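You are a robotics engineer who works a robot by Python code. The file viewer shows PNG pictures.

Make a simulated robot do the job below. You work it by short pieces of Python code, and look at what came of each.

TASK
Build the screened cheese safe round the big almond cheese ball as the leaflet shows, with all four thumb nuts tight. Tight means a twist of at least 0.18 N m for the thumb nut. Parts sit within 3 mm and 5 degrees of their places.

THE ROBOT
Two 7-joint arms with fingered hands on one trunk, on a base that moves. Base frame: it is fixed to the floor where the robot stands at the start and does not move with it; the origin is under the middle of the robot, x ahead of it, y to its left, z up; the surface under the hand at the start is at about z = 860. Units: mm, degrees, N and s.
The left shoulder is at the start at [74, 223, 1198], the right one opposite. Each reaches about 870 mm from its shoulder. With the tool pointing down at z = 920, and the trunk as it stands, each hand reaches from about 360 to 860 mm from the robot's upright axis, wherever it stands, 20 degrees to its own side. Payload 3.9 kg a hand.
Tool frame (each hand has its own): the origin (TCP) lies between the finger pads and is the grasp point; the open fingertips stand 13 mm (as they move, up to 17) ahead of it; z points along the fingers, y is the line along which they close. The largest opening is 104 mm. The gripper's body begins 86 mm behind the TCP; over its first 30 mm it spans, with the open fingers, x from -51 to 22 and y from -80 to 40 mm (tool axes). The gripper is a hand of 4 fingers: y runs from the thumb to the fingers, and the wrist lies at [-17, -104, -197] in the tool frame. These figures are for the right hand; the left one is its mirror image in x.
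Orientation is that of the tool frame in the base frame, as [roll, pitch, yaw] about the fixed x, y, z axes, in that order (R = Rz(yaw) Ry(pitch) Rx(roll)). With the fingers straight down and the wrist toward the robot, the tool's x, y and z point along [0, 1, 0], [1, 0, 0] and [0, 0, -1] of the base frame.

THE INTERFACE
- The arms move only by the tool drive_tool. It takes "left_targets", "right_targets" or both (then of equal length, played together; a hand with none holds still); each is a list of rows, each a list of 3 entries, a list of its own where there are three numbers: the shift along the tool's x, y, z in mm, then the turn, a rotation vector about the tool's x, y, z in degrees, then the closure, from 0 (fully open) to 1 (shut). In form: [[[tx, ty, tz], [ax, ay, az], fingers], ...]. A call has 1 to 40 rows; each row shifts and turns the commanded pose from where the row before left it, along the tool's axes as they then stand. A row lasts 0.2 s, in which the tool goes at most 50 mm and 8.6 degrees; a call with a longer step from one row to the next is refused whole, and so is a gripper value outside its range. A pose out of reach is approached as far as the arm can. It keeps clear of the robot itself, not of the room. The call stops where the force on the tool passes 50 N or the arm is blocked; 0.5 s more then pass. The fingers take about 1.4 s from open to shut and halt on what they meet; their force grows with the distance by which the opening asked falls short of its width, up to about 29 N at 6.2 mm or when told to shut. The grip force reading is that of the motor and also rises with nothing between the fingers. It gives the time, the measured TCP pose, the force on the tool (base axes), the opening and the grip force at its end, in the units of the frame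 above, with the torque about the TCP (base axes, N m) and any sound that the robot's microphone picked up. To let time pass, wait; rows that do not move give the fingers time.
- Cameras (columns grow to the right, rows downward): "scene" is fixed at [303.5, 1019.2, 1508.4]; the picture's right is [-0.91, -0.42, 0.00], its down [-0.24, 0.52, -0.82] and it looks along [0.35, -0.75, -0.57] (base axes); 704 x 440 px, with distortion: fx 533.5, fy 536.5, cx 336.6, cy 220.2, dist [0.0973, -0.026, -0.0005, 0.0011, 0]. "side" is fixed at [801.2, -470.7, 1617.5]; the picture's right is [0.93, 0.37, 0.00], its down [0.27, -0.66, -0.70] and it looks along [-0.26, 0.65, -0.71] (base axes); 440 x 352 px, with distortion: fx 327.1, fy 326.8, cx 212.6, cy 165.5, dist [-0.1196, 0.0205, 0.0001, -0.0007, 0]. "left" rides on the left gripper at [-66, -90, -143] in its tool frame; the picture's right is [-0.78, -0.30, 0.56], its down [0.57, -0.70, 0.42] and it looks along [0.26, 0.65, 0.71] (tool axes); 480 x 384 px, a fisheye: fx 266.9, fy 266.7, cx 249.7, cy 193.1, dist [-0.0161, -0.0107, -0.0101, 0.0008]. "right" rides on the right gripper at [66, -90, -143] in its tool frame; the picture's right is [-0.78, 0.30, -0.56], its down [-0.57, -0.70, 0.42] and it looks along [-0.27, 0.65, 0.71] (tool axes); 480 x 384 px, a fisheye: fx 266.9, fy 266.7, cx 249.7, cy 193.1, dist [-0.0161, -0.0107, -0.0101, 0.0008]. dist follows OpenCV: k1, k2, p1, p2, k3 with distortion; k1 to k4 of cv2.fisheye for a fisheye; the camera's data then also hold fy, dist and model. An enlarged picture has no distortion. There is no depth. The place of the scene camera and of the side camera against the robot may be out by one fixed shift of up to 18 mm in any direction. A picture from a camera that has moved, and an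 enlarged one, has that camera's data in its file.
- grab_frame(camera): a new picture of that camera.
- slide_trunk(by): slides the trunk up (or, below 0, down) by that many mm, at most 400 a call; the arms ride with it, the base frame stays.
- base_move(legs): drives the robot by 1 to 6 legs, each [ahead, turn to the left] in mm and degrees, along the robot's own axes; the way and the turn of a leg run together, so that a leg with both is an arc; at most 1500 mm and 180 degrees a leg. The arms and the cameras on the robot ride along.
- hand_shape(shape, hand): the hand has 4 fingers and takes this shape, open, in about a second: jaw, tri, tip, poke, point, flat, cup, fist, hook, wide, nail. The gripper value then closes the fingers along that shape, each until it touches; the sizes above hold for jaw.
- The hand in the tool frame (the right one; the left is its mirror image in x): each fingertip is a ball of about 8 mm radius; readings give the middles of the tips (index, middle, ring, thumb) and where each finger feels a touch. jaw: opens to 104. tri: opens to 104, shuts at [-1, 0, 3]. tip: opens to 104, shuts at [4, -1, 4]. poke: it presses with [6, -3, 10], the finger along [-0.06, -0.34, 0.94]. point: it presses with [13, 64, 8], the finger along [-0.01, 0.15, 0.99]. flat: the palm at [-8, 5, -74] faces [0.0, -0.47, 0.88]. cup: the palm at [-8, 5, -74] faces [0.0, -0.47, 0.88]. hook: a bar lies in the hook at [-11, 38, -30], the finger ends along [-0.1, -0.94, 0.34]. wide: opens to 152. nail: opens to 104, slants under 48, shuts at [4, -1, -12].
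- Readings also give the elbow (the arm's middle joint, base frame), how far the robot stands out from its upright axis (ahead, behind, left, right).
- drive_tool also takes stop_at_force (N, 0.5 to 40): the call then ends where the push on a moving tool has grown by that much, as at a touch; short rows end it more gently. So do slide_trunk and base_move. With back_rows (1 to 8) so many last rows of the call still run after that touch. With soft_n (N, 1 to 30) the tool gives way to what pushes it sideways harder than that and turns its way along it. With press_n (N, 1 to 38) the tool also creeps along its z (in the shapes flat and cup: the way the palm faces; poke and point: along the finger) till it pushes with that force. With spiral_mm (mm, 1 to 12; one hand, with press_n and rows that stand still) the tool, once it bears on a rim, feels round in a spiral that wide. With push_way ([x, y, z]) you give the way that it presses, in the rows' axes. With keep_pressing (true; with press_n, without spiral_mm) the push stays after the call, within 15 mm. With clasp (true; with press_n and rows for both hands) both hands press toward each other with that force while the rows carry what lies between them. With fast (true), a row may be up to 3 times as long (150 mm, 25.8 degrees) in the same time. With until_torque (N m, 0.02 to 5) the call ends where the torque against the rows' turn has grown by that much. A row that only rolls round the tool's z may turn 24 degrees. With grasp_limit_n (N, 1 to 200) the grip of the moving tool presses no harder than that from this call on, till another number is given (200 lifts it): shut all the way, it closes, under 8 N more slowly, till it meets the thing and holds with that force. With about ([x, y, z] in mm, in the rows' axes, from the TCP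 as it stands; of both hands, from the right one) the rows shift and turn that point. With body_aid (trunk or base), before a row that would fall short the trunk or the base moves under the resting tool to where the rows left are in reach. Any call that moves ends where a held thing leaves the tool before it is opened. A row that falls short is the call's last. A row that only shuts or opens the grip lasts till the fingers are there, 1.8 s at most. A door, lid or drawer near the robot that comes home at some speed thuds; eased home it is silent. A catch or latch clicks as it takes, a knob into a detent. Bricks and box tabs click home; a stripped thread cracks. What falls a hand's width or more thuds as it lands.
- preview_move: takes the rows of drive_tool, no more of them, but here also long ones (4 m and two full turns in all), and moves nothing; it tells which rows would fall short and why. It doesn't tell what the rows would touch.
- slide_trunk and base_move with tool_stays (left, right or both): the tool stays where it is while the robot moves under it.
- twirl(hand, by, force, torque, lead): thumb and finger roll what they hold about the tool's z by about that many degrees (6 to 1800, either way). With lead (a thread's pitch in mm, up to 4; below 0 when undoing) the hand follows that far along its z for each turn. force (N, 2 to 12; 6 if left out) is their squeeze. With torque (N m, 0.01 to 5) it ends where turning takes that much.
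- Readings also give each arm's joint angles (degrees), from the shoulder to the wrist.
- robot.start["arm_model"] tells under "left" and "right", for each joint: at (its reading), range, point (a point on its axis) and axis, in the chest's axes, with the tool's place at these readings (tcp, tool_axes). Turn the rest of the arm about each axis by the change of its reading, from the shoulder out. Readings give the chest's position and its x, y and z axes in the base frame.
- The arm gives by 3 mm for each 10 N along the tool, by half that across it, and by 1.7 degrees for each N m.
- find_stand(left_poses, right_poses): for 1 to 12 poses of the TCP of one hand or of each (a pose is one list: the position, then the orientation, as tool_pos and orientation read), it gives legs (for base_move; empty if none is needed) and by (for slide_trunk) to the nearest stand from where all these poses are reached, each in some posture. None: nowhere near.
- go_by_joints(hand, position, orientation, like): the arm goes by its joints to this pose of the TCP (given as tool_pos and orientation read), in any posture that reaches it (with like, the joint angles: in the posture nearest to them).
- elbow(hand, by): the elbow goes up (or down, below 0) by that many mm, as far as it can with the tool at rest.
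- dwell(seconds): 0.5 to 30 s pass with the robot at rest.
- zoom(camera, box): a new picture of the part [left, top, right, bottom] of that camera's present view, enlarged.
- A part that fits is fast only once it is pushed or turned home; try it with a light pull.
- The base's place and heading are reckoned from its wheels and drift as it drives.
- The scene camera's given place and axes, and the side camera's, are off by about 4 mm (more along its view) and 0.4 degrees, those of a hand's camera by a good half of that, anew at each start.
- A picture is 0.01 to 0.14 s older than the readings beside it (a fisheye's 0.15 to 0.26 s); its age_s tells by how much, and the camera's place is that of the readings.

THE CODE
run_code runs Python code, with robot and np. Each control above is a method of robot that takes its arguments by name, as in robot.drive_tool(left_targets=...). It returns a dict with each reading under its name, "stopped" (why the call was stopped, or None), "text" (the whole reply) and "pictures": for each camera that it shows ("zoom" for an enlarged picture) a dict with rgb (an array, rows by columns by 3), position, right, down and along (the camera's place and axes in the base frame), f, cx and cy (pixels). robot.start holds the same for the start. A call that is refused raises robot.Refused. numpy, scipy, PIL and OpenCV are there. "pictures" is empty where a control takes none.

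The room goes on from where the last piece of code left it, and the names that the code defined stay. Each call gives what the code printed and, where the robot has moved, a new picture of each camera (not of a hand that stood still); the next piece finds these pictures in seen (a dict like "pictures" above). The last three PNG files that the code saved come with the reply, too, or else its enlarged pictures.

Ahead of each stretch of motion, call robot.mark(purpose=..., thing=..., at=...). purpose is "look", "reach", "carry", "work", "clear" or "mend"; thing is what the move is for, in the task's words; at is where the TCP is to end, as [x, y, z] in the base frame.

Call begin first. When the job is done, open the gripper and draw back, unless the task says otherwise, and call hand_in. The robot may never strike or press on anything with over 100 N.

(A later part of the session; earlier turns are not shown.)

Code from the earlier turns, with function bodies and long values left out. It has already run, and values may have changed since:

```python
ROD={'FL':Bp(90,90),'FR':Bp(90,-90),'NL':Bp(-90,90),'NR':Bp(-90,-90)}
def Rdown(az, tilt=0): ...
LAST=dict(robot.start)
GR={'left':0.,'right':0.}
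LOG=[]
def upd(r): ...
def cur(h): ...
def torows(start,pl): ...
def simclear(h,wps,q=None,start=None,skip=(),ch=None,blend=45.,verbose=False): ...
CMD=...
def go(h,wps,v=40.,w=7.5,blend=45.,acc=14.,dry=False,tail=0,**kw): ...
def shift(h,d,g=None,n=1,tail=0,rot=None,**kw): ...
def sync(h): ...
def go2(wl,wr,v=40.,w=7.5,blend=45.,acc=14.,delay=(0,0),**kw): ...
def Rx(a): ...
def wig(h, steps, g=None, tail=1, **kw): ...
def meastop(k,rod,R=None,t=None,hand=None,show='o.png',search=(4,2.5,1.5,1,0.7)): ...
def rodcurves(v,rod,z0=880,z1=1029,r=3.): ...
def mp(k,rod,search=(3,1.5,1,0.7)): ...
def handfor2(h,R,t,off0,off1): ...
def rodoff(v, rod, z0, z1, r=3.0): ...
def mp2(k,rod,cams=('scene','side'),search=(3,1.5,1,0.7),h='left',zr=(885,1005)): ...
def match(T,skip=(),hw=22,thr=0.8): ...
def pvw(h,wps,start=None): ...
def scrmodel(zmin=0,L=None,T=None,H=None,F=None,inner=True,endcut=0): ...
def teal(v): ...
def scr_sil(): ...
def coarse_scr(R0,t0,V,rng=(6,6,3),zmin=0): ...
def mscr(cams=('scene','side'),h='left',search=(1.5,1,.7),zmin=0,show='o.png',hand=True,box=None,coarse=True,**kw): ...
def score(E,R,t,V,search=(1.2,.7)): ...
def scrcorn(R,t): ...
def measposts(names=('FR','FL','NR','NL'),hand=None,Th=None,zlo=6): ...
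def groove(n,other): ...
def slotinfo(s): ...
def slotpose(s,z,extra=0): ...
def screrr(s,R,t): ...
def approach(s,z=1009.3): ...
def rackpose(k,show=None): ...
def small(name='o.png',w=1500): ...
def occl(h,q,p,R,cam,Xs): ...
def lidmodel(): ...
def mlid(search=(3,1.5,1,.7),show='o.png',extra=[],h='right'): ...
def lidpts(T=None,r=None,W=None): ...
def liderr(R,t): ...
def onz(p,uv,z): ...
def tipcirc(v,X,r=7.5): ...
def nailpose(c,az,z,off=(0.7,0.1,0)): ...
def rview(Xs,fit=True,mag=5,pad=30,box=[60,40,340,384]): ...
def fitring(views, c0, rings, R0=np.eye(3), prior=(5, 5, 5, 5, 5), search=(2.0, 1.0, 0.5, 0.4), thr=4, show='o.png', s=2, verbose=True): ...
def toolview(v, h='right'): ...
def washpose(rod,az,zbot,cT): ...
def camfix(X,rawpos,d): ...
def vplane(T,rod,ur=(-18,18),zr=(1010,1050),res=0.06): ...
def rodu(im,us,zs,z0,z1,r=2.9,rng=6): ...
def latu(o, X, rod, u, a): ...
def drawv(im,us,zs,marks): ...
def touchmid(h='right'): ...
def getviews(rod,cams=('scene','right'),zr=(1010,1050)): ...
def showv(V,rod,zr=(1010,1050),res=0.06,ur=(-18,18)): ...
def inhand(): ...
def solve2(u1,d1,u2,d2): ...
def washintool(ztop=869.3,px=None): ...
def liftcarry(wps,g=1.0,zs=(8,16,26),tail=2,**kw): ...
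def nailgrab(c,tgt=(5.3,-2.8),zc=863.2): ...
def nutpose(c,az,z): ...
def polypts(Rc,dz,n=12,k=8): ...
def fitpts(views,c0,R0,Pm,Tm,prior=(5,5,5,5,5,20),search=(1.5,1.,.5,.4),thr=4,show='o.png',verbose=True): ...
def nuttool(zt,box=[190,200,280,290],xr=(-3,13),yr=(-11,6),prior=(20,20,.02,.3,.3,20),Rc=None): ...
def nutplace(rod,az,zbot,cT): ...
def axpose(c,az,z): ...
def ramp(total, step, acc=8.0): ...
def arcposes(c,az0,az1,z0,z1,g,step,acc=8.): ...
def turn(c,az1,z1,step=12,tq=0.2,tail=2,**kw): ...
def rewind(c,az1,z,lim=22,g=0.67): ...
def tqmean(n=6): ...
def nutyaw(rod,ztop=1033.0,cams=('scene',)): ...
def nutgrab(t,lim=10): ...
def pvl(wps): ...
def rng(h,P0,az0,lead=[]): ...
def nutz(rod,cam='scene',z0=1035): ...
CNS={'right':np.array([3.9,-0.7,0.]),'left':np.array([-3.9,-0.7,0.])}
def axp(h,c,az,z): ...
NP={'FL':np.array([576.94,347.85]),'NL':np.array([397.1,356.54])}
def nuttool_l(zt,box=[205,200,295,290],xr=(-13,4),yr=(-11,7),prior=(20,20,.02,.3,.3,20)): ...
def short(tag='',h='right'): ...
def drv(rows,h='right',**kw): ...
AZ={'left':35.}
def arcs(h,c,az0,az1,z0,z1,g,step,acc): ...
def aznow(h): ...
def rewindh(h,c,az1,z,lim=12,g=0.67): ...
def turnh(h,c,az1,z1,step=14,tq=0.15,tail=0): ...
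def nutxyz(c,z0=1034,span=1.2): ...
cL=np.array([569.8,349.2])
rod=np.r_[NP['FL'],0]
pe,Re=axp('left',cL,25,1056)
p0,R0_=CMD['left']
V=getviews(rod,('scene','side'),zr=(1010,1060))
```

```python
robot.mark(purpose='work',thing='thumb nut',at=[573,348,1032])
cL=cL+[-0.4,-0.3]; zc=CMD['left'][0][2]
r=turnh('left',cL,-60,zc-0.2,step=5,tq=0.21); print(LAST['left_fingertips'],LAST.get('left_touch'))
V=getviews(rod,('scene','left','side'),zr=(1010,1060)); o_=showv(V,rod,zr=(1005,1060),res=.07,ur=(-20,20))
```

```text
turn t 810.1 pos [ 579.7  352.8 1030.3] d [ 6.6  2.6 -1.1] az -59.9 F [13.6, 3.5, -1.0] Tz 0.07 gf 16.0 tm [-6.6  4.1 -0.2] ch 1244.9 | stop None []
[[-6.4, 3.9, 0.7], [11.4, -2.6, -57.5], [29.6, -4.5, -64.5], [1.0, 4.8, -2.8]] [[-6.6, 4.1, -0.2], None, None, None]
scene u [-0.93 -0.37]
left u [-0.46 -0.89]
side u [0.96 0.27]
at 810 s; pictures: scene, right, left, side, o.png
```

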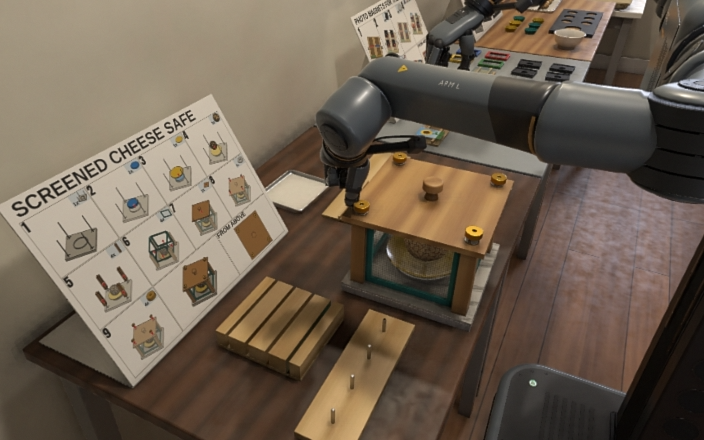

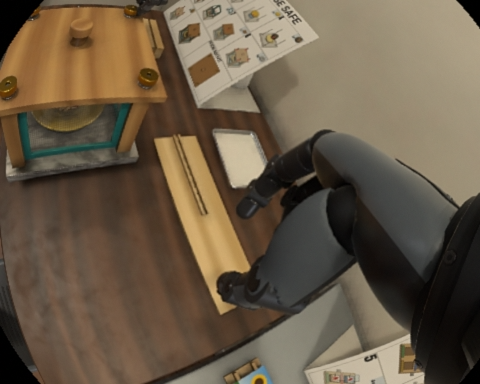

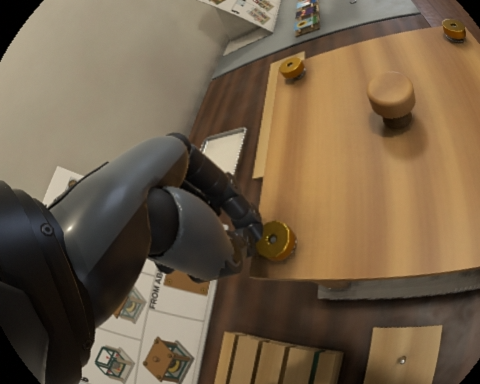

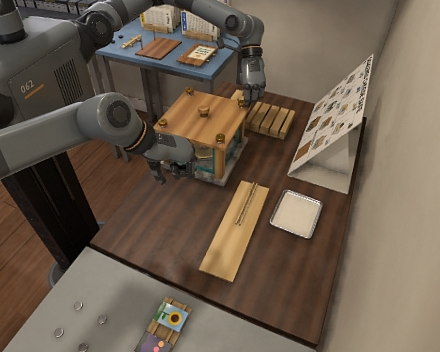

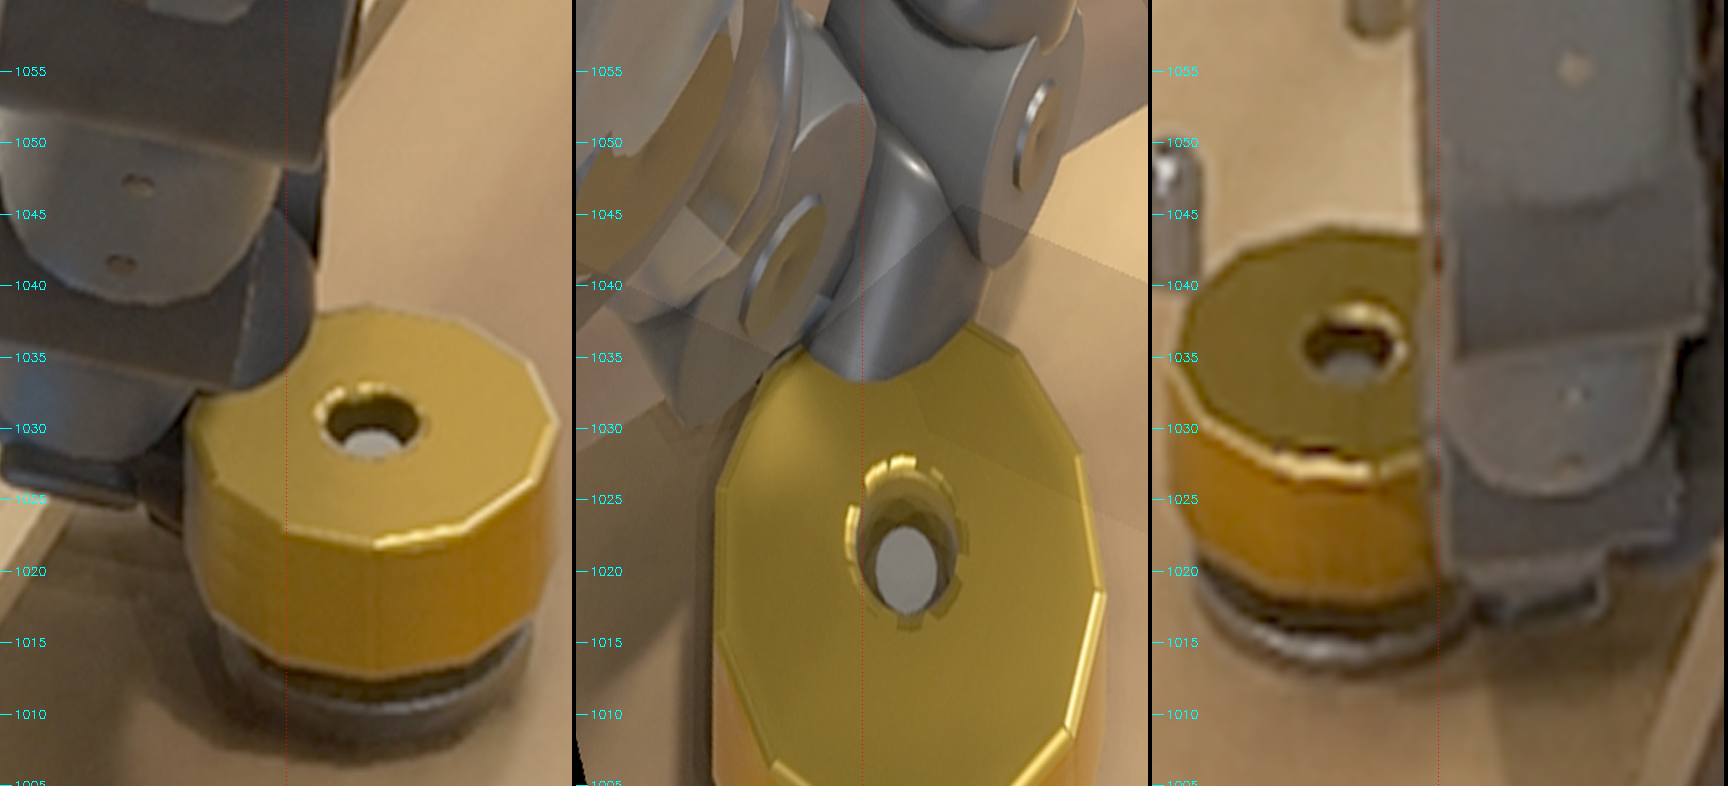

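```python
sync('left'); print(CMD['left'][0],cur('left')[0]); sync('right')
NPg={'FL':np.array([564.,349.5]),'NL':np.array([384.,350.])}
def rng2(P0,az0,park,step=10,lead=[]):
    out=[]
    for sgn in(1,-1):
        best=None
        for a in range(0,200,step):
            n=max(1,int(np.ceil(a/60)))
            wr=[(CMD['right'][0],CMD['right'][1],0.6)]*2+lead+[(P0+[0,0,60],Rdown(az0),0.66),(P0,Rdown(az0),0.66)]+[(P0,Rdown(az0+sgn*a*(i+1)/n),0.66) for i in range(n)]
            wl=[(CMD['left'][0]+[10,0,60],CMD['left'][1],0.6)]+[(*park,0.6)]*(len(wr)-1)
            t=robot.preview_move(right_targets=torows(CMD['right'],wr),left_targets=torows(CMD['left'],wl))['text'].split('\n')[0]
            if 'every row' not in t: break
            best=az0+sgn*a
        out.append((best,t[30:110] if 'every' not in t else ''))
    return out
for park in[(np.array([630,449,1205.]),Rdown(-55)),(np.array([560,640,1150.]),Rdown(-30)),(np.array([450,720,1120.]),Rdown(0))]:
    print(park[0])
    for dx in(0,100):
        for k,az0 in(('FL',55),('NL',70)): print('  ',dx,k,rng2(np.r_[NPg[k]+[dx,0],1034.],az0,park))
```

```text
[ 572.83  349.4  1030.98] [ 579.7  352.8 1030.3]
[ 630.  449. 1205.]
   0 FL [(85, "ow 5 (row 5: the arm would meet the robot's body; short by 0.0 mm and 6.0 degree"), (35, "ow 5 (row 5: the arm would meet the robot's body; short by 0.0 mm and 7.0 degree")]
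   0 NL [(130, "ow 6 (row 6: the arm would meet the robot's body; short by 0.0 mm and 5.0 degree"), (30, "ow 5 (row 5: the arm would meet the robot's body; short by 0.0 mm and 13.0 degre")]
   100 FL [(None, "ow 3, 4, 5 (row 3: the arm would meet the robot's body; short by 33.0 mm and 1.0"), (None, "ow 3, 4, 5 (row 3: the arm would meet the robot's body; short by 33.0 mm and 1.0")]
   100 NL [(110, "ow 5 (row 5: the arm would meet the robot's body; short by 0.0 mm and 5.0 degree"), (20, "ow 5 (row 5: the arm would meet the robot's body; short by 0.0 mm and 17.0 degre")]
[ 560.  640. 1150.]
   0 FL [(85, "ow 5 (row 5: the arm would meet the robot's body; short by 0.0 mm and 6.0 degree"), (35, "ow 5 (row 5: the arm would meet the robot's body; short by 0.0 mm and 7.0 degree")]
   0 NL [(130, "ow 6 (row 6: the arm would meet the robot's body; short by 0.0 mm and 5.0 degree"), (30, "ow 5 (row 5: the arm would meet the robot's body; short by 0.0 mm and 13.0 degre")]
   100 FL [(None, "ow 3, 4, 5 (row 3: the arm would meet the robot's body; short by 33.0 mm and 1.0"), (None, "ow 3, 4, 5 (row 3: the arm would meet the robot's body; short by 33.0 mm and 1.0")]
   100 NL [(110, "ow 5 (row 5: the arm would meet the robot's body; short by 0.0 mm and 5.0 degree"), (20, "ow 5 (row 5: the arm would meet the robot's body; short by 0.0 mm and 17.0 degre")]
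[ 450.  720. 1120.]
   0 FL [(85, "ow 5 (row 5: the arm would meet the robot's body; short by 0.0 mm and 6.0 degree"), (35, "ow 5 (row 5: the arm would meet the robot's body; short by 0.0 mm and 7.0 degree")]
   0 NL [(130, "ow 6 (row 6: the arm would meet the robot's body; short by 0.0 mm and 5.0 degree"), (30, "ow 5 (row 5: the arm would meet the robot's body; short by 0.0 mm and 13.0 degre")]
   100 FL [(None, "ow 3, 4, 5 (row 3: the arm would meet the robot's body; short by 33.0 mm and 1.0"), (None, "ow 3, 4, 5 (row 3: the arm would meet the robot's body; short by 33.0 mm and 1.0")]
   100 NL [(110, "ow 5 (row 5: the arm would meet the robot's body; short by 0.0 mm and 5.0 degree"), (20, "ow 5 (row 5: the arm would meet the robot's body; short by 0.0 mm and 17.0 degre")]
at 810 s; pictures: scene, side
```

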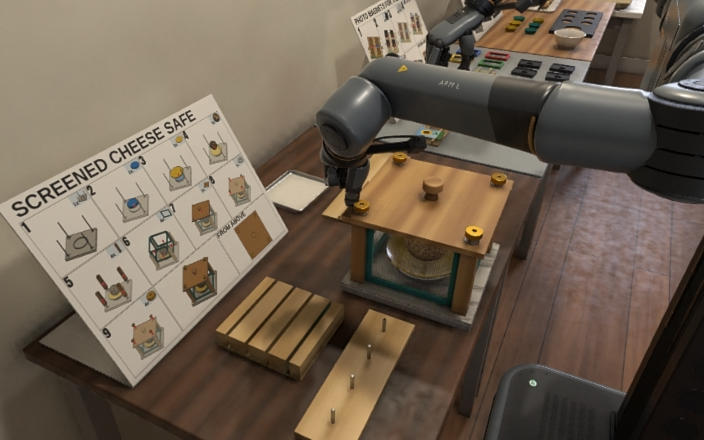

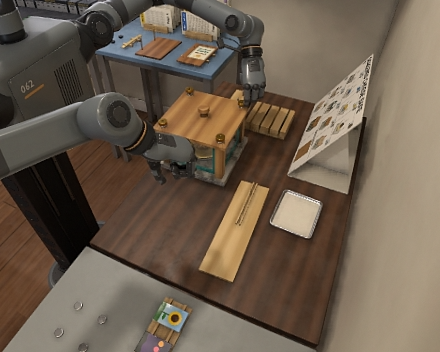

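```python
robot.mark(purpose='mend',thing='thumb nut',at=[585,352,1060])
p0,R0_=CMD['left']
pl=[(p0+[5,2,0],R0_,1.0),(p0+[11,4,0],R0_,1.0),(p0+[13,4,9],R0_,1.0),(p0+[14,5,24],R0_,1.0)]
r=drv(torows(CMD['left'],pl),'left',grasp_limit_n=8); short('off','left')
G={'FL':([564,349.5],1033.3),'FR':([561.5,169.5],1033),'NL':([384,352],1037.1),'NR':([381.5,172],1032.8)}
for k,(c_,z0) in G.items():
    b=nutxyz(np.array(c_,float),z0,span=1.8); print(k,b,b[1][:2]-ROD[k][:2]); NP[k]=b[1][:2]
```

```text
off t 811.0 pos [ 580.6  353.7 1032.6] d [ 3.   2.5 -0.3] az -59.9 F [5.9, 1.6, -1.5] Tz 0.06 gf 12.5 tm None ch 1245.3 | stop stopped in row 2 (left hand): the held thing left the tool; the commanded pose is now the measured one []
FL (106, array([ 563.66,  350.17, 1033.24])) [-12.96   2.09]
FR (126, array([ 561.47,  170.01, 1033.04])) [-5.76  1.68]
NL (119, array([ 383.67,  352.1 , 1037.04])) [-13.2   -5.37]
NR (100, array([ 381.58,  172.21, 1032.79])) [-5.9  -5.51]
at 811 s; pictures: scene, side, 3717_zoom.png, 3718_zoom.png, 3719_zoom.png
```

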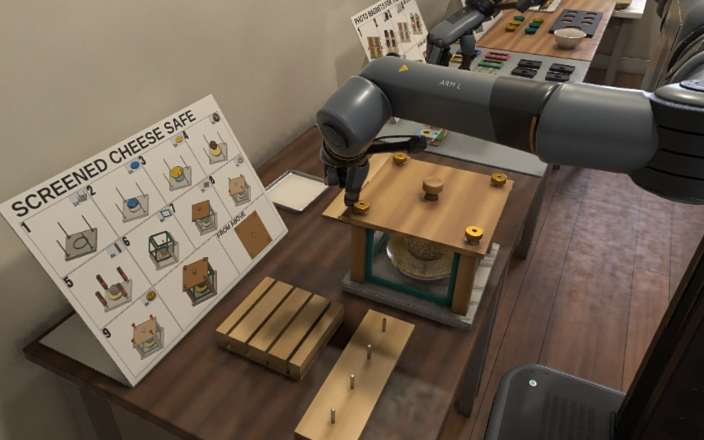

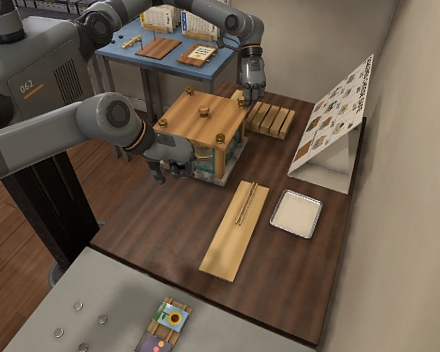

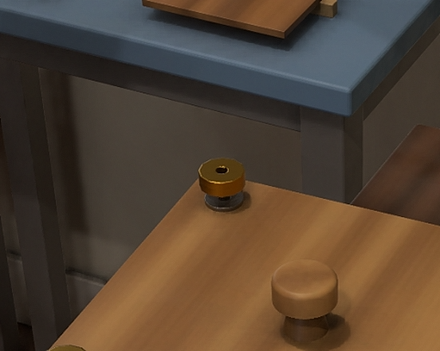

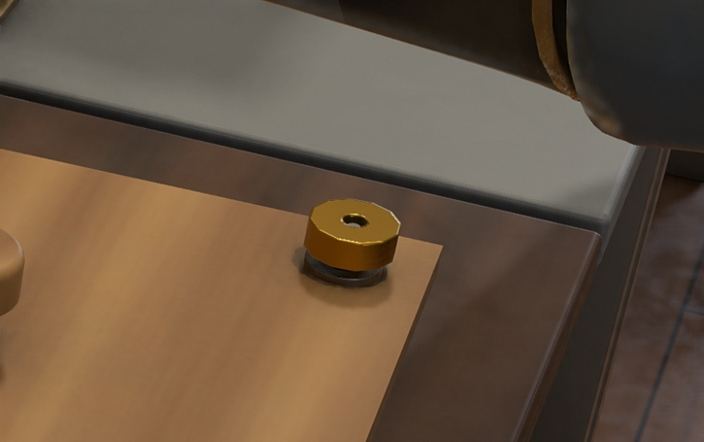

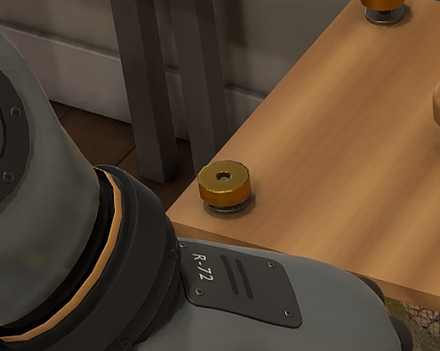

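```python
p0,R0_=CMD['left']; sync('right')
CN=CNS['right']; cR=NP['FL']-[0.8,0.0]; rod=np.r_[NP['FL'],0]
pe,Re=axp('right',cR,78,1056)
wl=[(p0+[10,3,0],R0_,1.0),(p0+[14,5,40],R0_,1.0),(np.array([630,449,1205.]),Rdown(-55),0.7)]
wr=[(np.array([560,150,1105.]),Rdown(60),0.63),(pe+[0,0,30],Re,0.65),(pe,Re,0.65)]
robot.mark(purpose='reach',thing='thumb nut',at=[567,350,1033])
r=go2(wl,wr,v=32,w=7,blend=9,acc=9,delay=(0,4))
r=drv([[[0,0,0],[0,0,0],0.65]]); sync('right')
p,R=cur('right'); t,_,_=nuttool(p[2]-1033.2-1.2); t2,_,_=nuttool(p[2]-1033.2-1.2,prior=(20,20,20,.3,.3,20))
print(nutxyz(NP['FL'],1033.2))
```

```text
left t 816.6 pos [ 629.6  448.8 1204.3] az -54.90 zax [0.08 0.06] F [1.0, 0.2, -0.9] T [0.0, 0.01, -0.04] w 31.0 gf 0.1 stop None
   q [53.6, 88.4, -28.2, 78.8, 118.5, -87.2, -44.4] el [252.5, 490.3, 1294.6] chest [64.7, 0.5, 1247.1] tips [[-9.2, 22.7, 3.8], [10.2, -3.4, -45.8], [30.0, -6.8, -53.8], [-0.4, -24.1, 3.2]]
   > left joints allow a turn about the tool's z of: [40.0, -210.0]
   > right joints allow a turn about the tool's z of: [20.0, 0.0]
   > stops so far: 1, the hardest at 57 N
   cmd [ 630.  449. 1205.] meas-cmd [-0.4 -0.2 -0.7]
right t 816.6 pos [ 567.5  351.1 1056.6] az 78.00 zax [ 0.15 -0.24] F [0.4, -0.1, -0.6] T [0.01, 0.03, -0.01] w 37.0 gf 0.0 stop None
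   q [102.8, -5.0, -81.4, 54.5, 100.8, -46.0, 0.3] el [403.5, -69.5, 1286.1] chest [64.7, 0.5, 1247.1] tips [[9.6, 26.9, 4.2], [-11.1, -2.9, -45.8], [-29.8, -6.8, -53.1], [-0.4, -27.0, 3.1]]
   > left joints allow a turn about the tool's z of: [40.0, -210.0]
   > right joints allow a turn about the tool's z of: [20.0, 0.0]
   > stops so far: 1, the hardest at 57 N
   cmd [ 566.82  350.04 1056.  ] meas-cmd [0.68 1.06 0.6 ]
centre [ 4.98 -1.64 22.3 ] axis(deg) [ 2.89 -1.13] yaw -5.2 inl [(81, 90)]
centre [ 4.   -0.12 25.05] axis(deg) [ 1.44 -0.16] yaw -4.5 inl [(81, 87)]
(75, array([ 563.84,  349.82, 1033.23]))
at 817 s; pictures: scene, right, left, side, o.png
```

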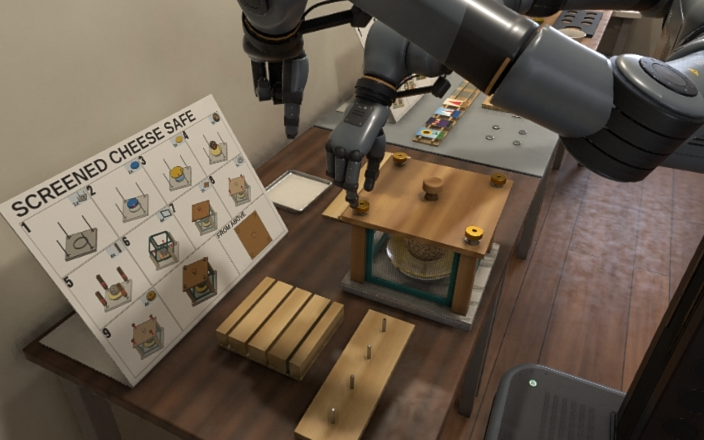

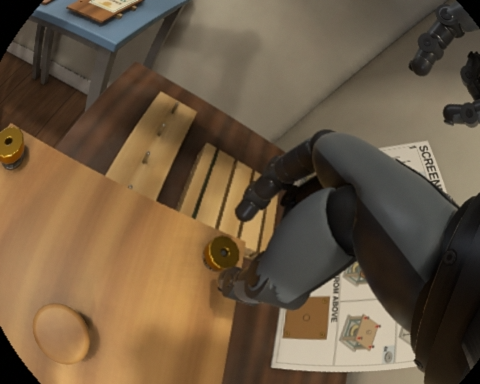

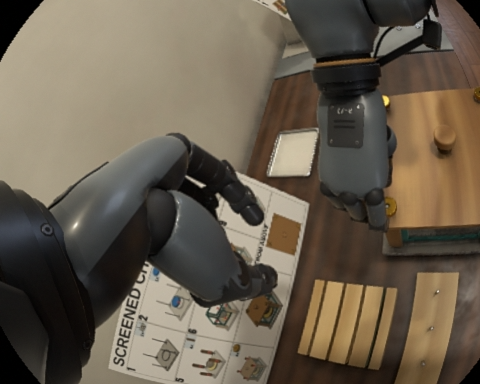

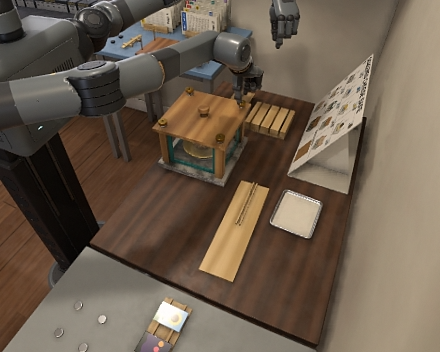

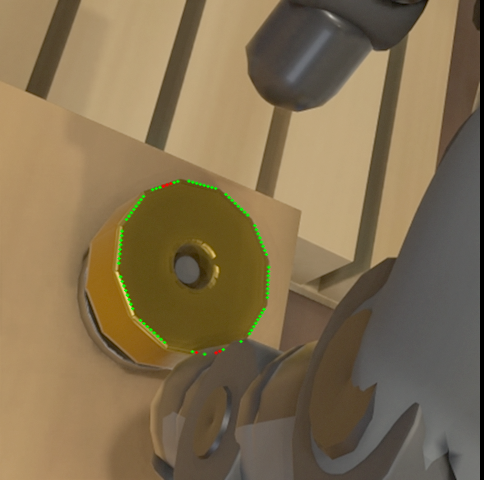

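```python
p,R=CMD['right']; d=R@np.array([0,1.3,0]); d[2]=-23.6
r=wig('right',[(d*[.7,.7,.27],[0,0,0]),(d*[.3,.3,.3],[0,0,0]),(d*[0,0,.25],[0,0,0]),(d*[0,0,.12],[0,0,0]),(d*[0,0,.06],[0,0,0])],tail=2,stop_at_force=3)
t2,_,_=nuttool(0,prior=(20,20,20,.3,.3,20))
```

```text
right t 818.5 pos [ 567.6  352.1 1032.7] az 78.00 zax [ 0.06 -0.22] F [-0.4, 0.1, -0.8] T [0.02, 0.01, 0.0] w 37.0 gf 0.1 stop None
   q [100.5, -6.4, -82.7, 53.5, 99.4, -44.4, 0.0] el [402.1, -65.2, 1273.8] chest [64.7, 0.2, 1247.1] tips [[9.6, 26.9, 4.2], [-11.1, -2.9, -45.8], [-29.8, -6.8, -53.1], [-0.4, -27.0, 3.1]]
   > left_mean force: [0.05, -0.45, 0.37]
   > right_mean force: [-0.19, -0.42, -0.35]
   > right joints allow a turn about the tool's z of: [10.0, 0.0]
   > stops so far: 1, the hardest at 57 N
   cmd [ 566.78  351.32 1032.75] meas-cmd [ 0.82  0.78 -0.05]
centre [ 3.88 -2.83 -1.48] axis(deg) [2.8  0.23] yaw 26.0 inl [(84, 96)]
at 819 s; pictures: scene, right, side, o.png
```

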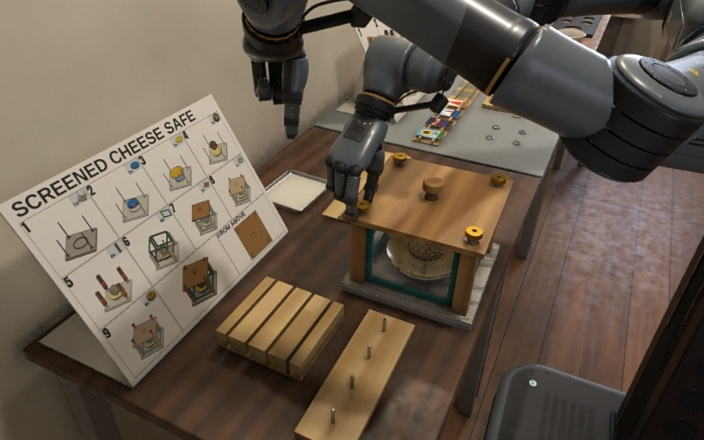

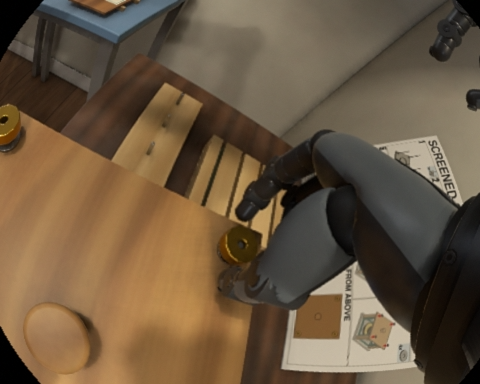

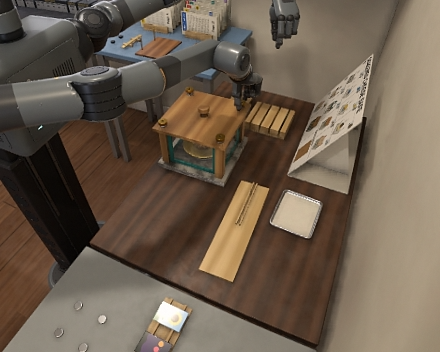

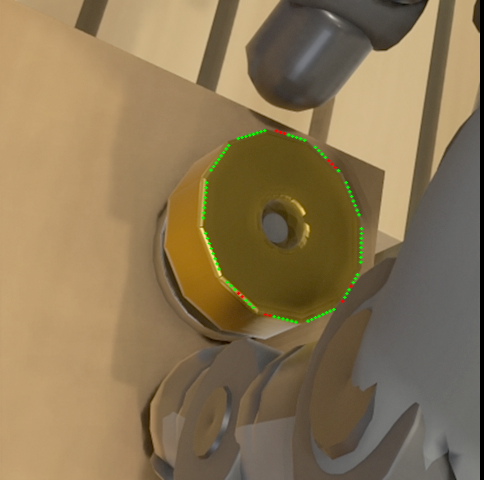

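```python
robot.mark(purpose='work',thing='thumb nut',at=[566,348,1033])
p,R=CMD['right']; cR=(p+R@CNS['right'])[:2]; zc=p[2]; AZ['right']=78.; print(cR,zc)
r=drv([[[0,0,0],[0,0,0],1.0]]*2,grasp_limit_n=15); short('grab'); print(LAST['right_fingertips'])
r=turnh('right',cR,40,zc,step=6,tq=0.14,tail=1); print(LAST['right_fingertips'],LAST['right_torque'])
print(nutxyz(NP['FL'],1033.2,span=.6))
t2,_,_=nuttool(-1,prior=(20,20,5,.3,.3,20))
```

```text
[562.82 351.44] 1032.7501685518573
grab t 820.2 pos [ 567.5  351.9 1032.7] d [ 0.7  0.6 -0.1] az 77.9 F [-0.9, -0.2, -0.6] Tz -0.03 gf 8.1 tm [ 3.8 -2.5  3.4] ch 1247.1 | stop None []
[[7.5, 10.3, 4.7], [-11.0, -2.8, -50.0], [-29.8, -7.1, -58.0], [-1.3, -16.9, 2.8]]
turn t 821.9 pos [ 566.   351.2 1033.2] d [0.1 0.8 0.7] az 56.0 F [-0.5, 0.3, 0.0] Tz 0.16 gf 15.1 tm [ 1.8 -2.1  2.4] ch 1243.6 | stop stopped in row 5 (right hand): the torque grew by the amount asked; the commanded pose is now the measured one []
[[7.7, 9.9, 3.4], [-11.4, -2.2, -57.9], [-29.9, -4.4, -63.4], [-4.9, -15.3, 2.7]] [0.05, 0.01, 0.16]
(84, array([ 563.79,  349.85, 1033.12]))
centre [ 2.48 -2.37 -0.21] axis(deg) [-0.06 -0.33] yaw 4.8 inl [(65, 73)]
at 822 s; pictures: scene, right, side, o.png
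```

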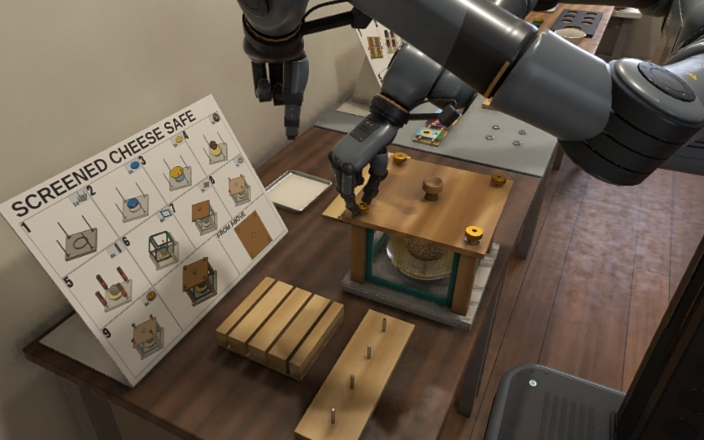

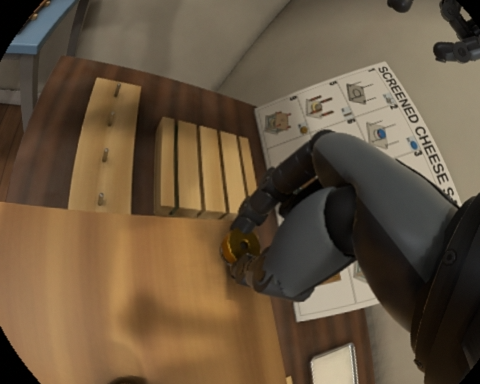

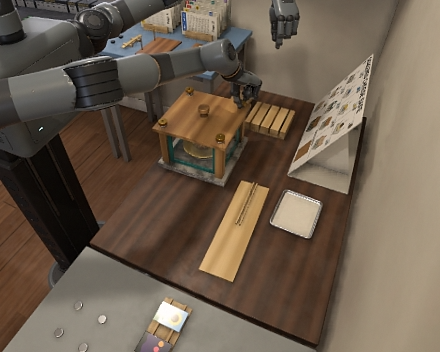

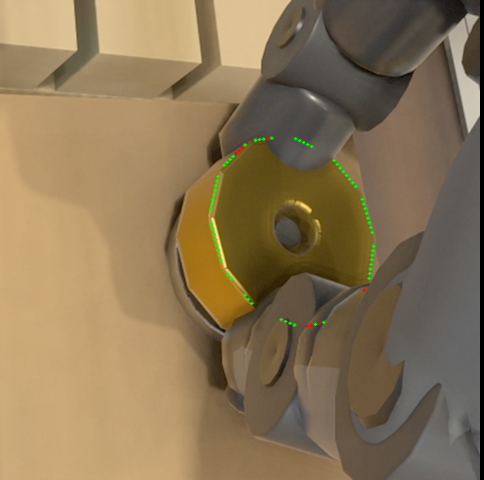

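```python
for L in LOG:
    if L.get('t',0)<495: continue
    for h in('right','left'):
        if L.get(h+'_touch') and L.get(h+'_gripper_force',0)>4:
            tp=np.array(L[h+'_fingertips']); tc=L[h+'_touch']
            print(L['t'],h[0],'gf',L[h+'_gripper_force'],'w',L[h+'_gripper_width'],'sep %.1f'%np.linalg.norm(tp[0,:2]-tp[3,:2]),'z',L[h+'_tool_pos'][2],'tipz',tp[0,2],tp[3,2],'Tz',L[h+'_torque'][2],'tsep %.1f'%(np.linalg.norm(np.array(tc[0][:2])-tc[3][:2]) if tc[0] and tc[3] else -1))
```

```text
501.4 r gf 16.5 w 16.7 sep 34.0 z 1035.3 tipz 3.7 2.9 Tz -0.05 tsep 24.4
504.8 r gf 15.7 w 17.7 sep 34.8 z 1035.3 tipz 4.7 3.2 Tz 0.04 tsep 23.0
508.8 r gf 16.2 w 21.3 sep 35.3 z 1033.9 tipz 3.5 1.7 Tz 0.0 tsep 23.9
512.3 r gf 11.2 w 18.5 sep 34.4 z 1035.5 tipz 3.8 3.0 Tz 0.07 tsep 22.9
516.6 r gf 16.0 w 19.0 sep 35.2 z 1036.2 tipz 3.8 2.1 Tz 0.0 tsep 23.6
519.9 r gf 15.0 w 18.2 sep 35.2 z 1034.8 tipz 4.7 2.2 Tz 0.03 tsep 23.9
523.9 r gf 7.1 w 22.0 sep 36.4 z 1035.5 tipz 3.8 2.0 Tz 0.0 tsep 24.8
527.0 r gf 16.2 w 21.0 sep 34.5 z 1035.2 tipz 2.6 3.1 Tz 0.04 tsep 24.2
532.0 r gf 7.3 w 21.2 sep 37.6 z 1035.6 tipz 4.2 3.6 Tz 0.05 tsep 27.1
535.8 r gf 16.0 w 19.1 sep 35.5 z 1034.8 tipz 4.3 2.1 Tz 0.05 tsep 25.4
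540.2 r gf 12.8 w 20.5 sep 37.2 z 1034.1 tipz 4.1 2.1 Tz 0.05 tsep 27.6
543.5 r gf 7.2 w 21.4 sep 37.7 z 1035.2 tipz 4.1 2.5 Tz 0.02 tsep 25.2
547.8 r gf 11.9 w 19.1 sep 37.8 z 1034.5 tipz 4.1 3.2 Tz 0.03 tsep 25.0
551.6 r gf 22.1 w 19.1 sep 33.6 z 1034.4 tipz 4.6 1.5 Tz 0.16 tsep 25.1
555.3 r gf 21.4 w 18.7 sep 32.1 z 1033.9 tipz 3.4 1.7 Tz 0.2 tsep 23.9
560.0 r gf 28.6 w 14.7 sep 34.8 z 1034.7 tipz 4.4 2.2 Tz -0.15 tsep 25.9
563.1 r gf 28.6 w 13.4 sep 32.8 z 1034.9 tipz 3.9 2.2 Tz 0.27 tsep 23.2
563.6 r gf 28.6 w 13.0 sep 33.5 z 1034.2 tipz 3.9 1.5 Tz 0.22 tsep 23.3
564.8 r gf 28.9 w 13.2 sep 32.6 z 1034.7 tipz 3.9 1.9 Tz 0.36 tsep 24.6
565.3 r gf 29.7 w 13.2 sep 32.6 z 1034.6 tipz 3.9 1.9 Tz 0.35 tsep 24.3
573.6 r gf 9.8 w 20.1 sep 37.1 z 882.6 tipz 3.8 2.4 Tz -0.02 tsep 25.1
578.3 r gf 9.9 w 19.6 sep 34.7 z 1055.6 tipz 3.8 2.5 Tz -0.02 tsep 25.1
579.2 r gf 9.6 w 19.6 sep 34.7 z 1050.2 tipz 3.8 2.5 Tz 0.0 tsep 23.7
581.7 r gf 9.8 w 19.6 sep 31.5 z 1040.3 tipz 3.1 2.7 Tz 0.06 tsep 24.4
590.3 r gf 10.0 w 17.2 sep 35.0 z 883.2 tipz 4.7 2.9 Tz 0.02 tsep 22.7
594.4 r gf 9.5 w 18.1 sep 34.9 z 1053.7 tipz 4.7 2.8 Tz -0.04 tsep 23.8
597.3 r gf 9.8 w 17.6 sep 32.3 z 1038.6 tipz 3.5 1.6 Tz 0.0 tsep 23.9
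606.1 r gf 10.0 w 19.3 sep 35.8 z 881.0 tipz 4.5 2.2 Tz -0.03 tsep 24.8
611.2 r gf 9.5 w 19.1 sep 35.1 z 1053.7 tipz 3.9 1.9 Tz 0.01 tsep 23.9
614.0 r gf 9.9 w 19.2 sep 34.5 z 1038.7 tipz 4.1 3.2 Tz -0.04 tsep 23.9
615.7 r gf 9.7 w 19.0 sep 34.5 z 1037.8 tipz 4.1 3.2 Tz 0.0 tsep 25.2
620.9 r gf 14.1 w 18.6 sep 33.4 z 1036.7 tipz 3.9 2.0 Tz -0.05 tsep 25.1
624.5 r gf 6.7 w 18.4 sep 35.7 z 1035.2 tipz 3.9 2.7 Tz 0.07 tsep 24.5
629.5 r gf 6.4 w 20.3 sep 36.8 z 1036.1 tipz 3.9 2.5 Tz 0.02 tsep 25.5
632.9 r gf 14.1 w 18.3 sep 33.3 z 1035.1 tipz 3.4 2.5 Tz 0.03 tsep 24.0
638.2 r gf 13.9 w 20.9 sep 35.3 z 1035.7 tipz 4.3 2.3 Tz -0.02 tsep 26.4
641.4 r gf 14.2 w 20.2 sep 34.9 z 1035.9 tipz 3.6 2.4 Tz 0.05 tsep 24.5
647.2 r gf 6.1 w 18.0 sep 34.3 z 1036.5 tipz 3.8 2.5 Tz 0.02 tsep 24.3
650.6 r gf 13.9 w 19.2 sep 35.9 z 1036.2 tipz 3.9 3.2 Tz 0.03 tsep 24.7
656.4 r gf 6.4 w 23.4 sep 37.2 z 1036.2 tipz 4.6 1.8 Tz -0.04 tsep 26.0
659.7 r gf 13.7 w 21.0 sep 35.3 z 1036.0 tipz 3.1 2.7 Tz 0.06 tsep 24.4
665.4 r gf 11.6 w 22.4 sep 36.1 z 1035.1 tipz 4.4 1.6 Tz 0.0 tsep 25.5
668.9 r gf 14.0 w 21.3 sep 34.3 z 1037.2 tipz 3.0 3.9 Tz 0.07 tsep 22.9
674.9 r gf 6.3 w 21.5 sep 37.2 z 1035.9 tipz 3.9 1.3 Tz 0.02 tsep 25.1
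678.1 r gf 13.6 w 20.7 sep 36.0 z 1036.1 tipz 3.3 3.2 Tz 0.07 tsep 23.0
683.8 r gf 18.6 w 22.8 sep 35.6 z 1034.8 tipz 3.7 2.0 Tz 0.0 tsep 25.3
687.4 r gf 24.1 w 18.4 sep 33.6 z 1034.6 tipz 2.7 1.7 Tz 0.04 tsep 24.6
693.3 r gf 24.4 w 18.9 sep 33.4 z 1033.5 tipz 4.0 1.0 Tz -0.04 tsep 24.8
698.7 r gf 24.1 w 17.5 sep 33.3 z 1035.2 tipz 3.0 3.4 Tz 0.09 tsep 24.5
702.2 r gf 28.3 w 20.2 sep 33.5 z 1032.5 tipz 3.3 1.9 Tz -0.1 tsep 24.2
708.3 r gf 29.2 w 16.0 sep 32.3 z 1032.2 tipz 3.4 1.9 Tz 0.4 tsep 24.5
708.8 r gf 28.8 w 16.0 sep 32.3 z 1032.2 tipz 3.4 1.9 Tz 0.39 tsep 24.6
719.4 l gf 12.2 w 20.4 sep 35.6 z 1038.8 tipz 4.5 1.7 Tz 0.06 tsep 23.6
722.4 l gf 11.8 w 19.6 sep 35.6 z 1038.7 tipz 4.5 1.7 Tz 0.04 tsep 24.4
727.1 l gf 11.9 w 21.8 sep 36.5 z 1038.6 tipz 4.5 2.2 Tz 0.03 tsep 25.1
730.4 l gf 11.8 w 20.5 sep 35.3 z 1037.9 tipz 4.1 2.2 Tz 0.04 tsep 25.3
735.5 l gf 12.2 w 19.2 sep 35.7 z 1039.8 tipz 4.8 3.2 Tz 0.02 tsep 25.5
738.8 l gf 8.0 w 19.4 sep 37.4 z 1037.9 tipz 4.8 3.2 Tz 0.01 tsep 25.5
744.2 l gf 8.6 w 20.2 sep 38.0 z 1039.2 tipz 5.6 3.6 Tz 0.06 tsep 26.5
747.4 l gf 12.0 w 19.8 sep 36.2 z 1038.5 tipz 3.8 2.9 Tz 0.01 tsep 25.3
752.1 l gf 12.0 w 23.8 sep 35.9 z 1039.4 tipz 4.3 2.1 Tz -0.01 tsep 25.0
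755.5 l gf 12.2 w 22.1 sep 33.7 z 1037.6 tipz 3.0 2.1 Tz 0.02 tsep 24.9
761.4 l gf 12.6 w 19.1 sep 35.4 z 1039.1 tipz 4.4 3.1 Tz 0.01 tsep 24.3
764.7 l gf 12.4 w 19.9 sep 35.3 z 1039.8 tipz 4.4 2.2 Tz -0.01 tsep 24.5
769.8 l gf 11.3 w 20.4 sep 35.6 z 1038.7 tipz 4.4 2.3 Tz 0.05 tsep 24.8
773.0 l gf 12.2 w 19.5 sep 34.4 z 1039.2 tipz 5.0 2.3 Tz 0.01 tsep 24.8
778.0 l gf 12.3 w 18.8 sep 35.9 z 1038.3 tipz 5.0 2.3 Tz 0.03 tsep 24.6
781.4 l gf 9.9 w 19.0 sep 36.8 z 1038.6 tipz 3.5 2.9 Tz 0.03 tsep 24.1
786.5 l gf 12.3 w 21.9 sep 33.9 z 1041.2 tipz 3.9 1.9 Tz 0.03 tsep 26.1
789.8 l gf 12.0 w 16.6 sep 22.3 z 1044.0 tipz 1.6 1.2 Tz 0.17 tsep 24.3
794.0 l gf 29.3 w 19.2 sep 33.6 z 1033.1 tipz 2.8 1.7 Tz 0.12 tsep 24.6
795.6 l gf 29.6 w 7.1 sep 10.5 z 1034.1 tipz 0.4 -6.8 Tz 0.05 tsep -1.0
796.4 l gf 29.3 w 4.2 sep 10.8 z 1035.4 tipz 0.5 -5.0 Tz 0.1 tsep -1.0
803.7 l gf 23.5 w 17.3 sep 27.4 z 1031.7 tipz 1.8 1.9 Tz 0.08 tsep 23.6
804.8 l gf 16.2 w 17.2 sep 28.6 z 1031.8 tipz 1.6 2.6 Tz 0.01 tsep 24.5
810.1 l gf 16.0 w 6.3 sep 7.5 z 1030.3 tipz 0.7 -2.8 Tz 0.07 tsep -1.0
820.2 r gf 8.1 w 15.6 sep 28.6 z 1032.7 tipz 4.7 2.8 Tz -0.03 tsep 24.0
821.9 r gf 15.1 w 13.3 sep 28.2 z 1033.2 tipz 3.4 2.7 Tz 0.16 tsep 24.7
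at 822 s; pictures: none, as the robot has not moved
```

```python
sync('right'); AZ['right']=56.
cR=np.array([562.9,351.0]); zc=1033.0
p0,R0_=CMD['right']; a0=aznow('right')
pl=[(p0,R0_,0.66),(*axp('right',cR,a0,zc),0.66)]+arcs('right',cR,a0,80,zc,zc,0.66,12,8); pl+=[pl[-1]]*2
r=drv(torows(CMD['right'],pl)); AZ['right']=80.; short('open')
t2,_,_=nuttool(-1,prior=(20,20,5,.3,.3,20))
```

```text
open t 824.4 pos [ 565.2  350.6 1031.9] d [-1.7 -0.4 -1.1] az 80.1 F [0.4, -0.4, -0.2] Tz -0.01 gf 0.1 tm None ch 1243.6 | stop None []
centre [ 2.54 -0.28 -1.04] axis(deg) [ 2.51 -0.  ] yaw 27.4 inl [(86, 93)]
at 824 s; pictures: scene, right, side, o.png
```

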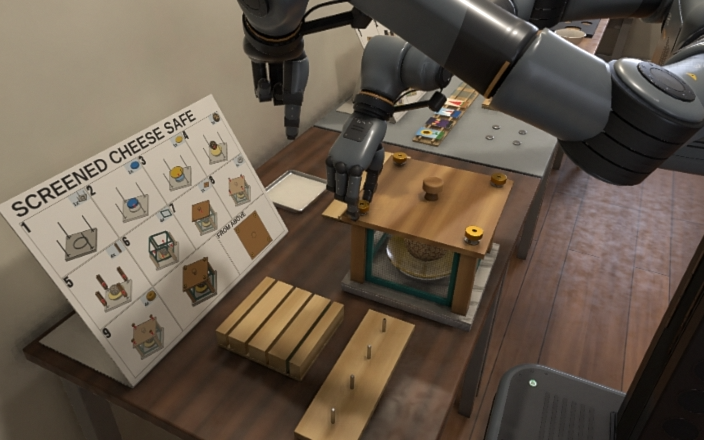

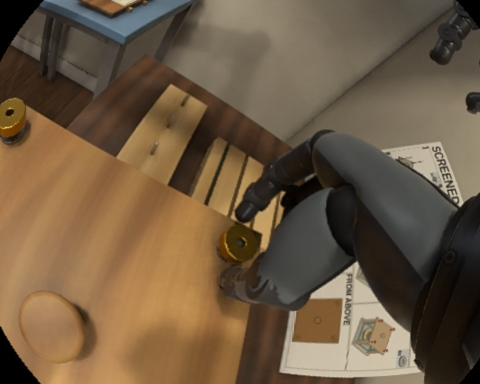

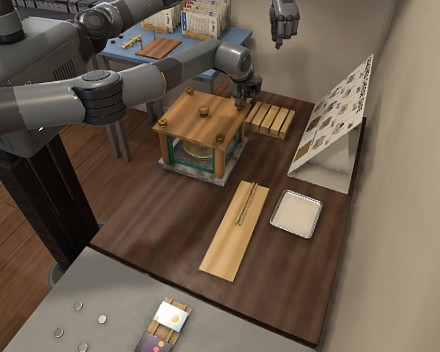

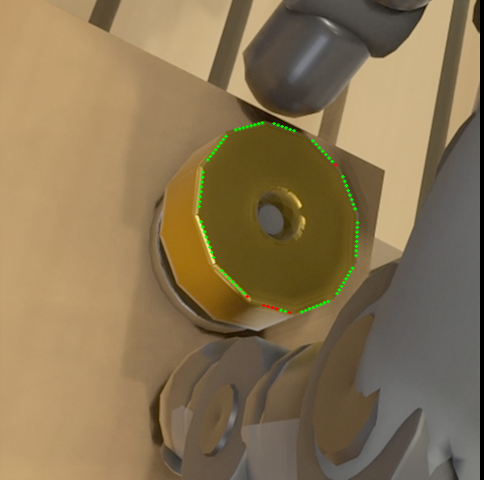

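```python
r=drv([[[0.4,0.4,0],[0,0,0],GR['right']]]+[[[0,0,0],[0,0,0],1.0]]*3,grasp_limit_n=200); short('grab'); print(LAST['right_fingertips'],LAST['right_mean force']); T0=LAST['right_torque'][2]
p,R=CMD['right']; cR=(p+R@CNS['right'])[:2]
tp=np.array(LAST['right_fingertips']); sep=np.linalg.norm(tp[0,:2]-tp[3,:2]); print('sep',sep)
if sep>25 and not r['stopped']:
    a0=aznow('right'); rows=torows(CMD['right'],arcs('right',cR,a0,42,p[2],p[2],1.0,3,3))
    r=drv(rows,until_torque=0.25-T0,stop_at_force=8); AZ['right']=60.; AZ['right']=aznow('right'); short('turn'); print(LAST['right_fingertips'],LAST['right_torque'])
t2,_,_=nuttool(-1,prior=(20,20,5,.3,.3,20))
```

```text
grab t 826.0 pos [ 566.2  351.7 1032.7] d [-0.3  0.2 -0.3] az 79.9 F [-2.5, 0.8, 0.3] Tz -0.13 gf 28.7 tm [ 2.7 -1.7  2.6] ch 1243.6 | stop None []
[[7.9, 12.8, 3.4], [-11.1, -2.8, -52.5], [-29.6, -7.3, -60.4], [-1.7, -17.7, 2.9]] [-0.84, 0.31, 0.53]
sep 31.97514659856933
turn t 831.3 pos [ 565.6  348.  1031.7] d [-0.1 -1.  -1.3] az 42.4 F [3.0, -2.4, -0.2] Tz 0.35 gf 29.0 tm [ 3.5 -2.2  2.4] ch 1239.8 | stop None []
[[8.2, 11.8, 3.1], [-10.8, -2.0, -56.7], [-30.1, -5.2, -63.9], [-1.7, -17.7, 2.9]] [0.02, -0.03, 0.35]
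centre [ 3.26 -1.88 -2.3 ] axis(deg) [ 2.34 -0.06] yaw -1.8 inl [(57, 74)]
at 831 s; pictures: scene, right, side, o.png
```

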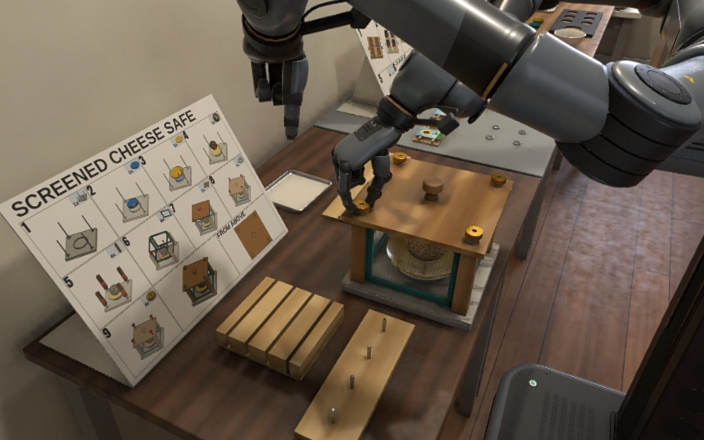

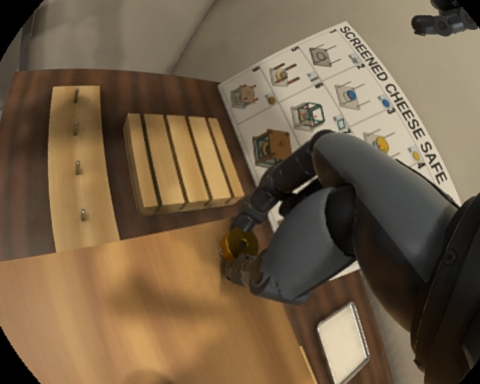

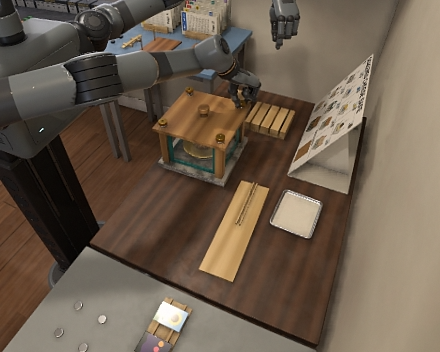

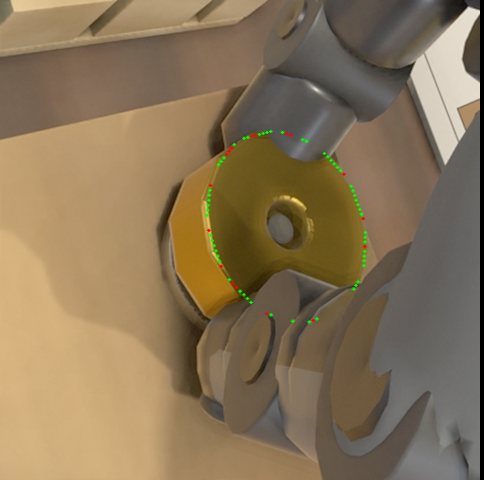

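```python
r2=upd(robot.dwell(seconds=0.5)); print(LAST['right_torque'],LAST['right_mean force'],LAST['right_touch'])
assert LAST['right_torque'][2]>0.25
sync('right'); p0,R0_=CMD['right']
b=nutxyz(NP['NL'],1037.1,span=.8); print(b); NP['NL']=b[1][:2]
cR=NP['NL']-[0.6,0.0]; rod=np.r_[NP['NL'],0]
pe,Re=axp('right',cR,118,1058)
wps=[(p0+[0,0,34],R0_,0.65),(np.array([480,350,1092.]),Rdown(72),0.65),(pe+[0,0,22],Re,0.65),(pe,Re,0.65)]
simclear('right',wps,skip=('rodFL','rodNL')); go('right',wps,v=30,blend=18,dry=True)
robot.mark(purpose='clear',thing='thumb nut',at=(p0+[0,0,34]).round().tolist())
r=drv([[[0,0,0],[0,0,0],0.65]])
robot.mark(purpose='reach',thing='thumb nut',at=[387,354,1037])
r=go('right',wps,v=30,blend=18,tail=3); sync('right')
p,R=cur('right'); t2,_,_=nuttool(p[2]-1037.1-1.2,prior=(20,20,20,.3,.3,20))
```

```text
[0.01, -0.01, 0.33] [1.73, -2.87, 0.08] [[6.3, 10.1, 3.5], None, None, [2.1, -14.0, 1.9]]
(113, array([ 383.71,  352.13, 1037.06]))
 clear [(71, 'lid', 'knuck', [566.0, 348.0, 1042.0]), (76, 'post3', 'knuck', [566.0, 348.0, 1042.0]), (77, 'knob', 'thumb', [566.0, 348.0, 1042.0])] 
  end q [ 99.  -3. -72.  76. 107. -55. -24.] el [ 411.  -80. 1272.] margins [ 58.  19.  53.  62.  57.  59. 109.]
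14 rows; every row is in reach
right t 837.4 pos [ 385.4  354.7 1058.3] az 118.00 zax [0.18 0.09] F [0.2, -0.3, 0.9] T [-0.02, 0.01, 0.0] w 38.4 gf 0.0 stop None
   q [103.4, -2.1, -75.6, 76.2, 113.0, -51.1, -26.1] el [406.1, -77.4, 1294.6] chest [64.1, 0.2, 1240.7] tips [[8.8, 24.7, 3.7], [-10.8, -3.7, -45.9], [-30.5, -6.8, -55.3], [-0.3, -27.1, 2.8]]
   > left_mean force: [-0.1, 0.17, -0.31]
   > right_mean force: [0.1, 0.15, 0.05]
   > right joints allow a turn about the tool's z of: [20.0, -10.0]
   > stops so far: 1, the hardest at 57 N
   cmd [ 386.22  354.58 1058.  ] meas-cmd [-0.82  0.12  0.3 ]
centre [ 3.93 -1.03 20.54] axis(deg) [ 1.65 -0.12] yaw 6.2 inl [(84, 87)]
at 837 s; pictures: scene, right, side, o.png
```

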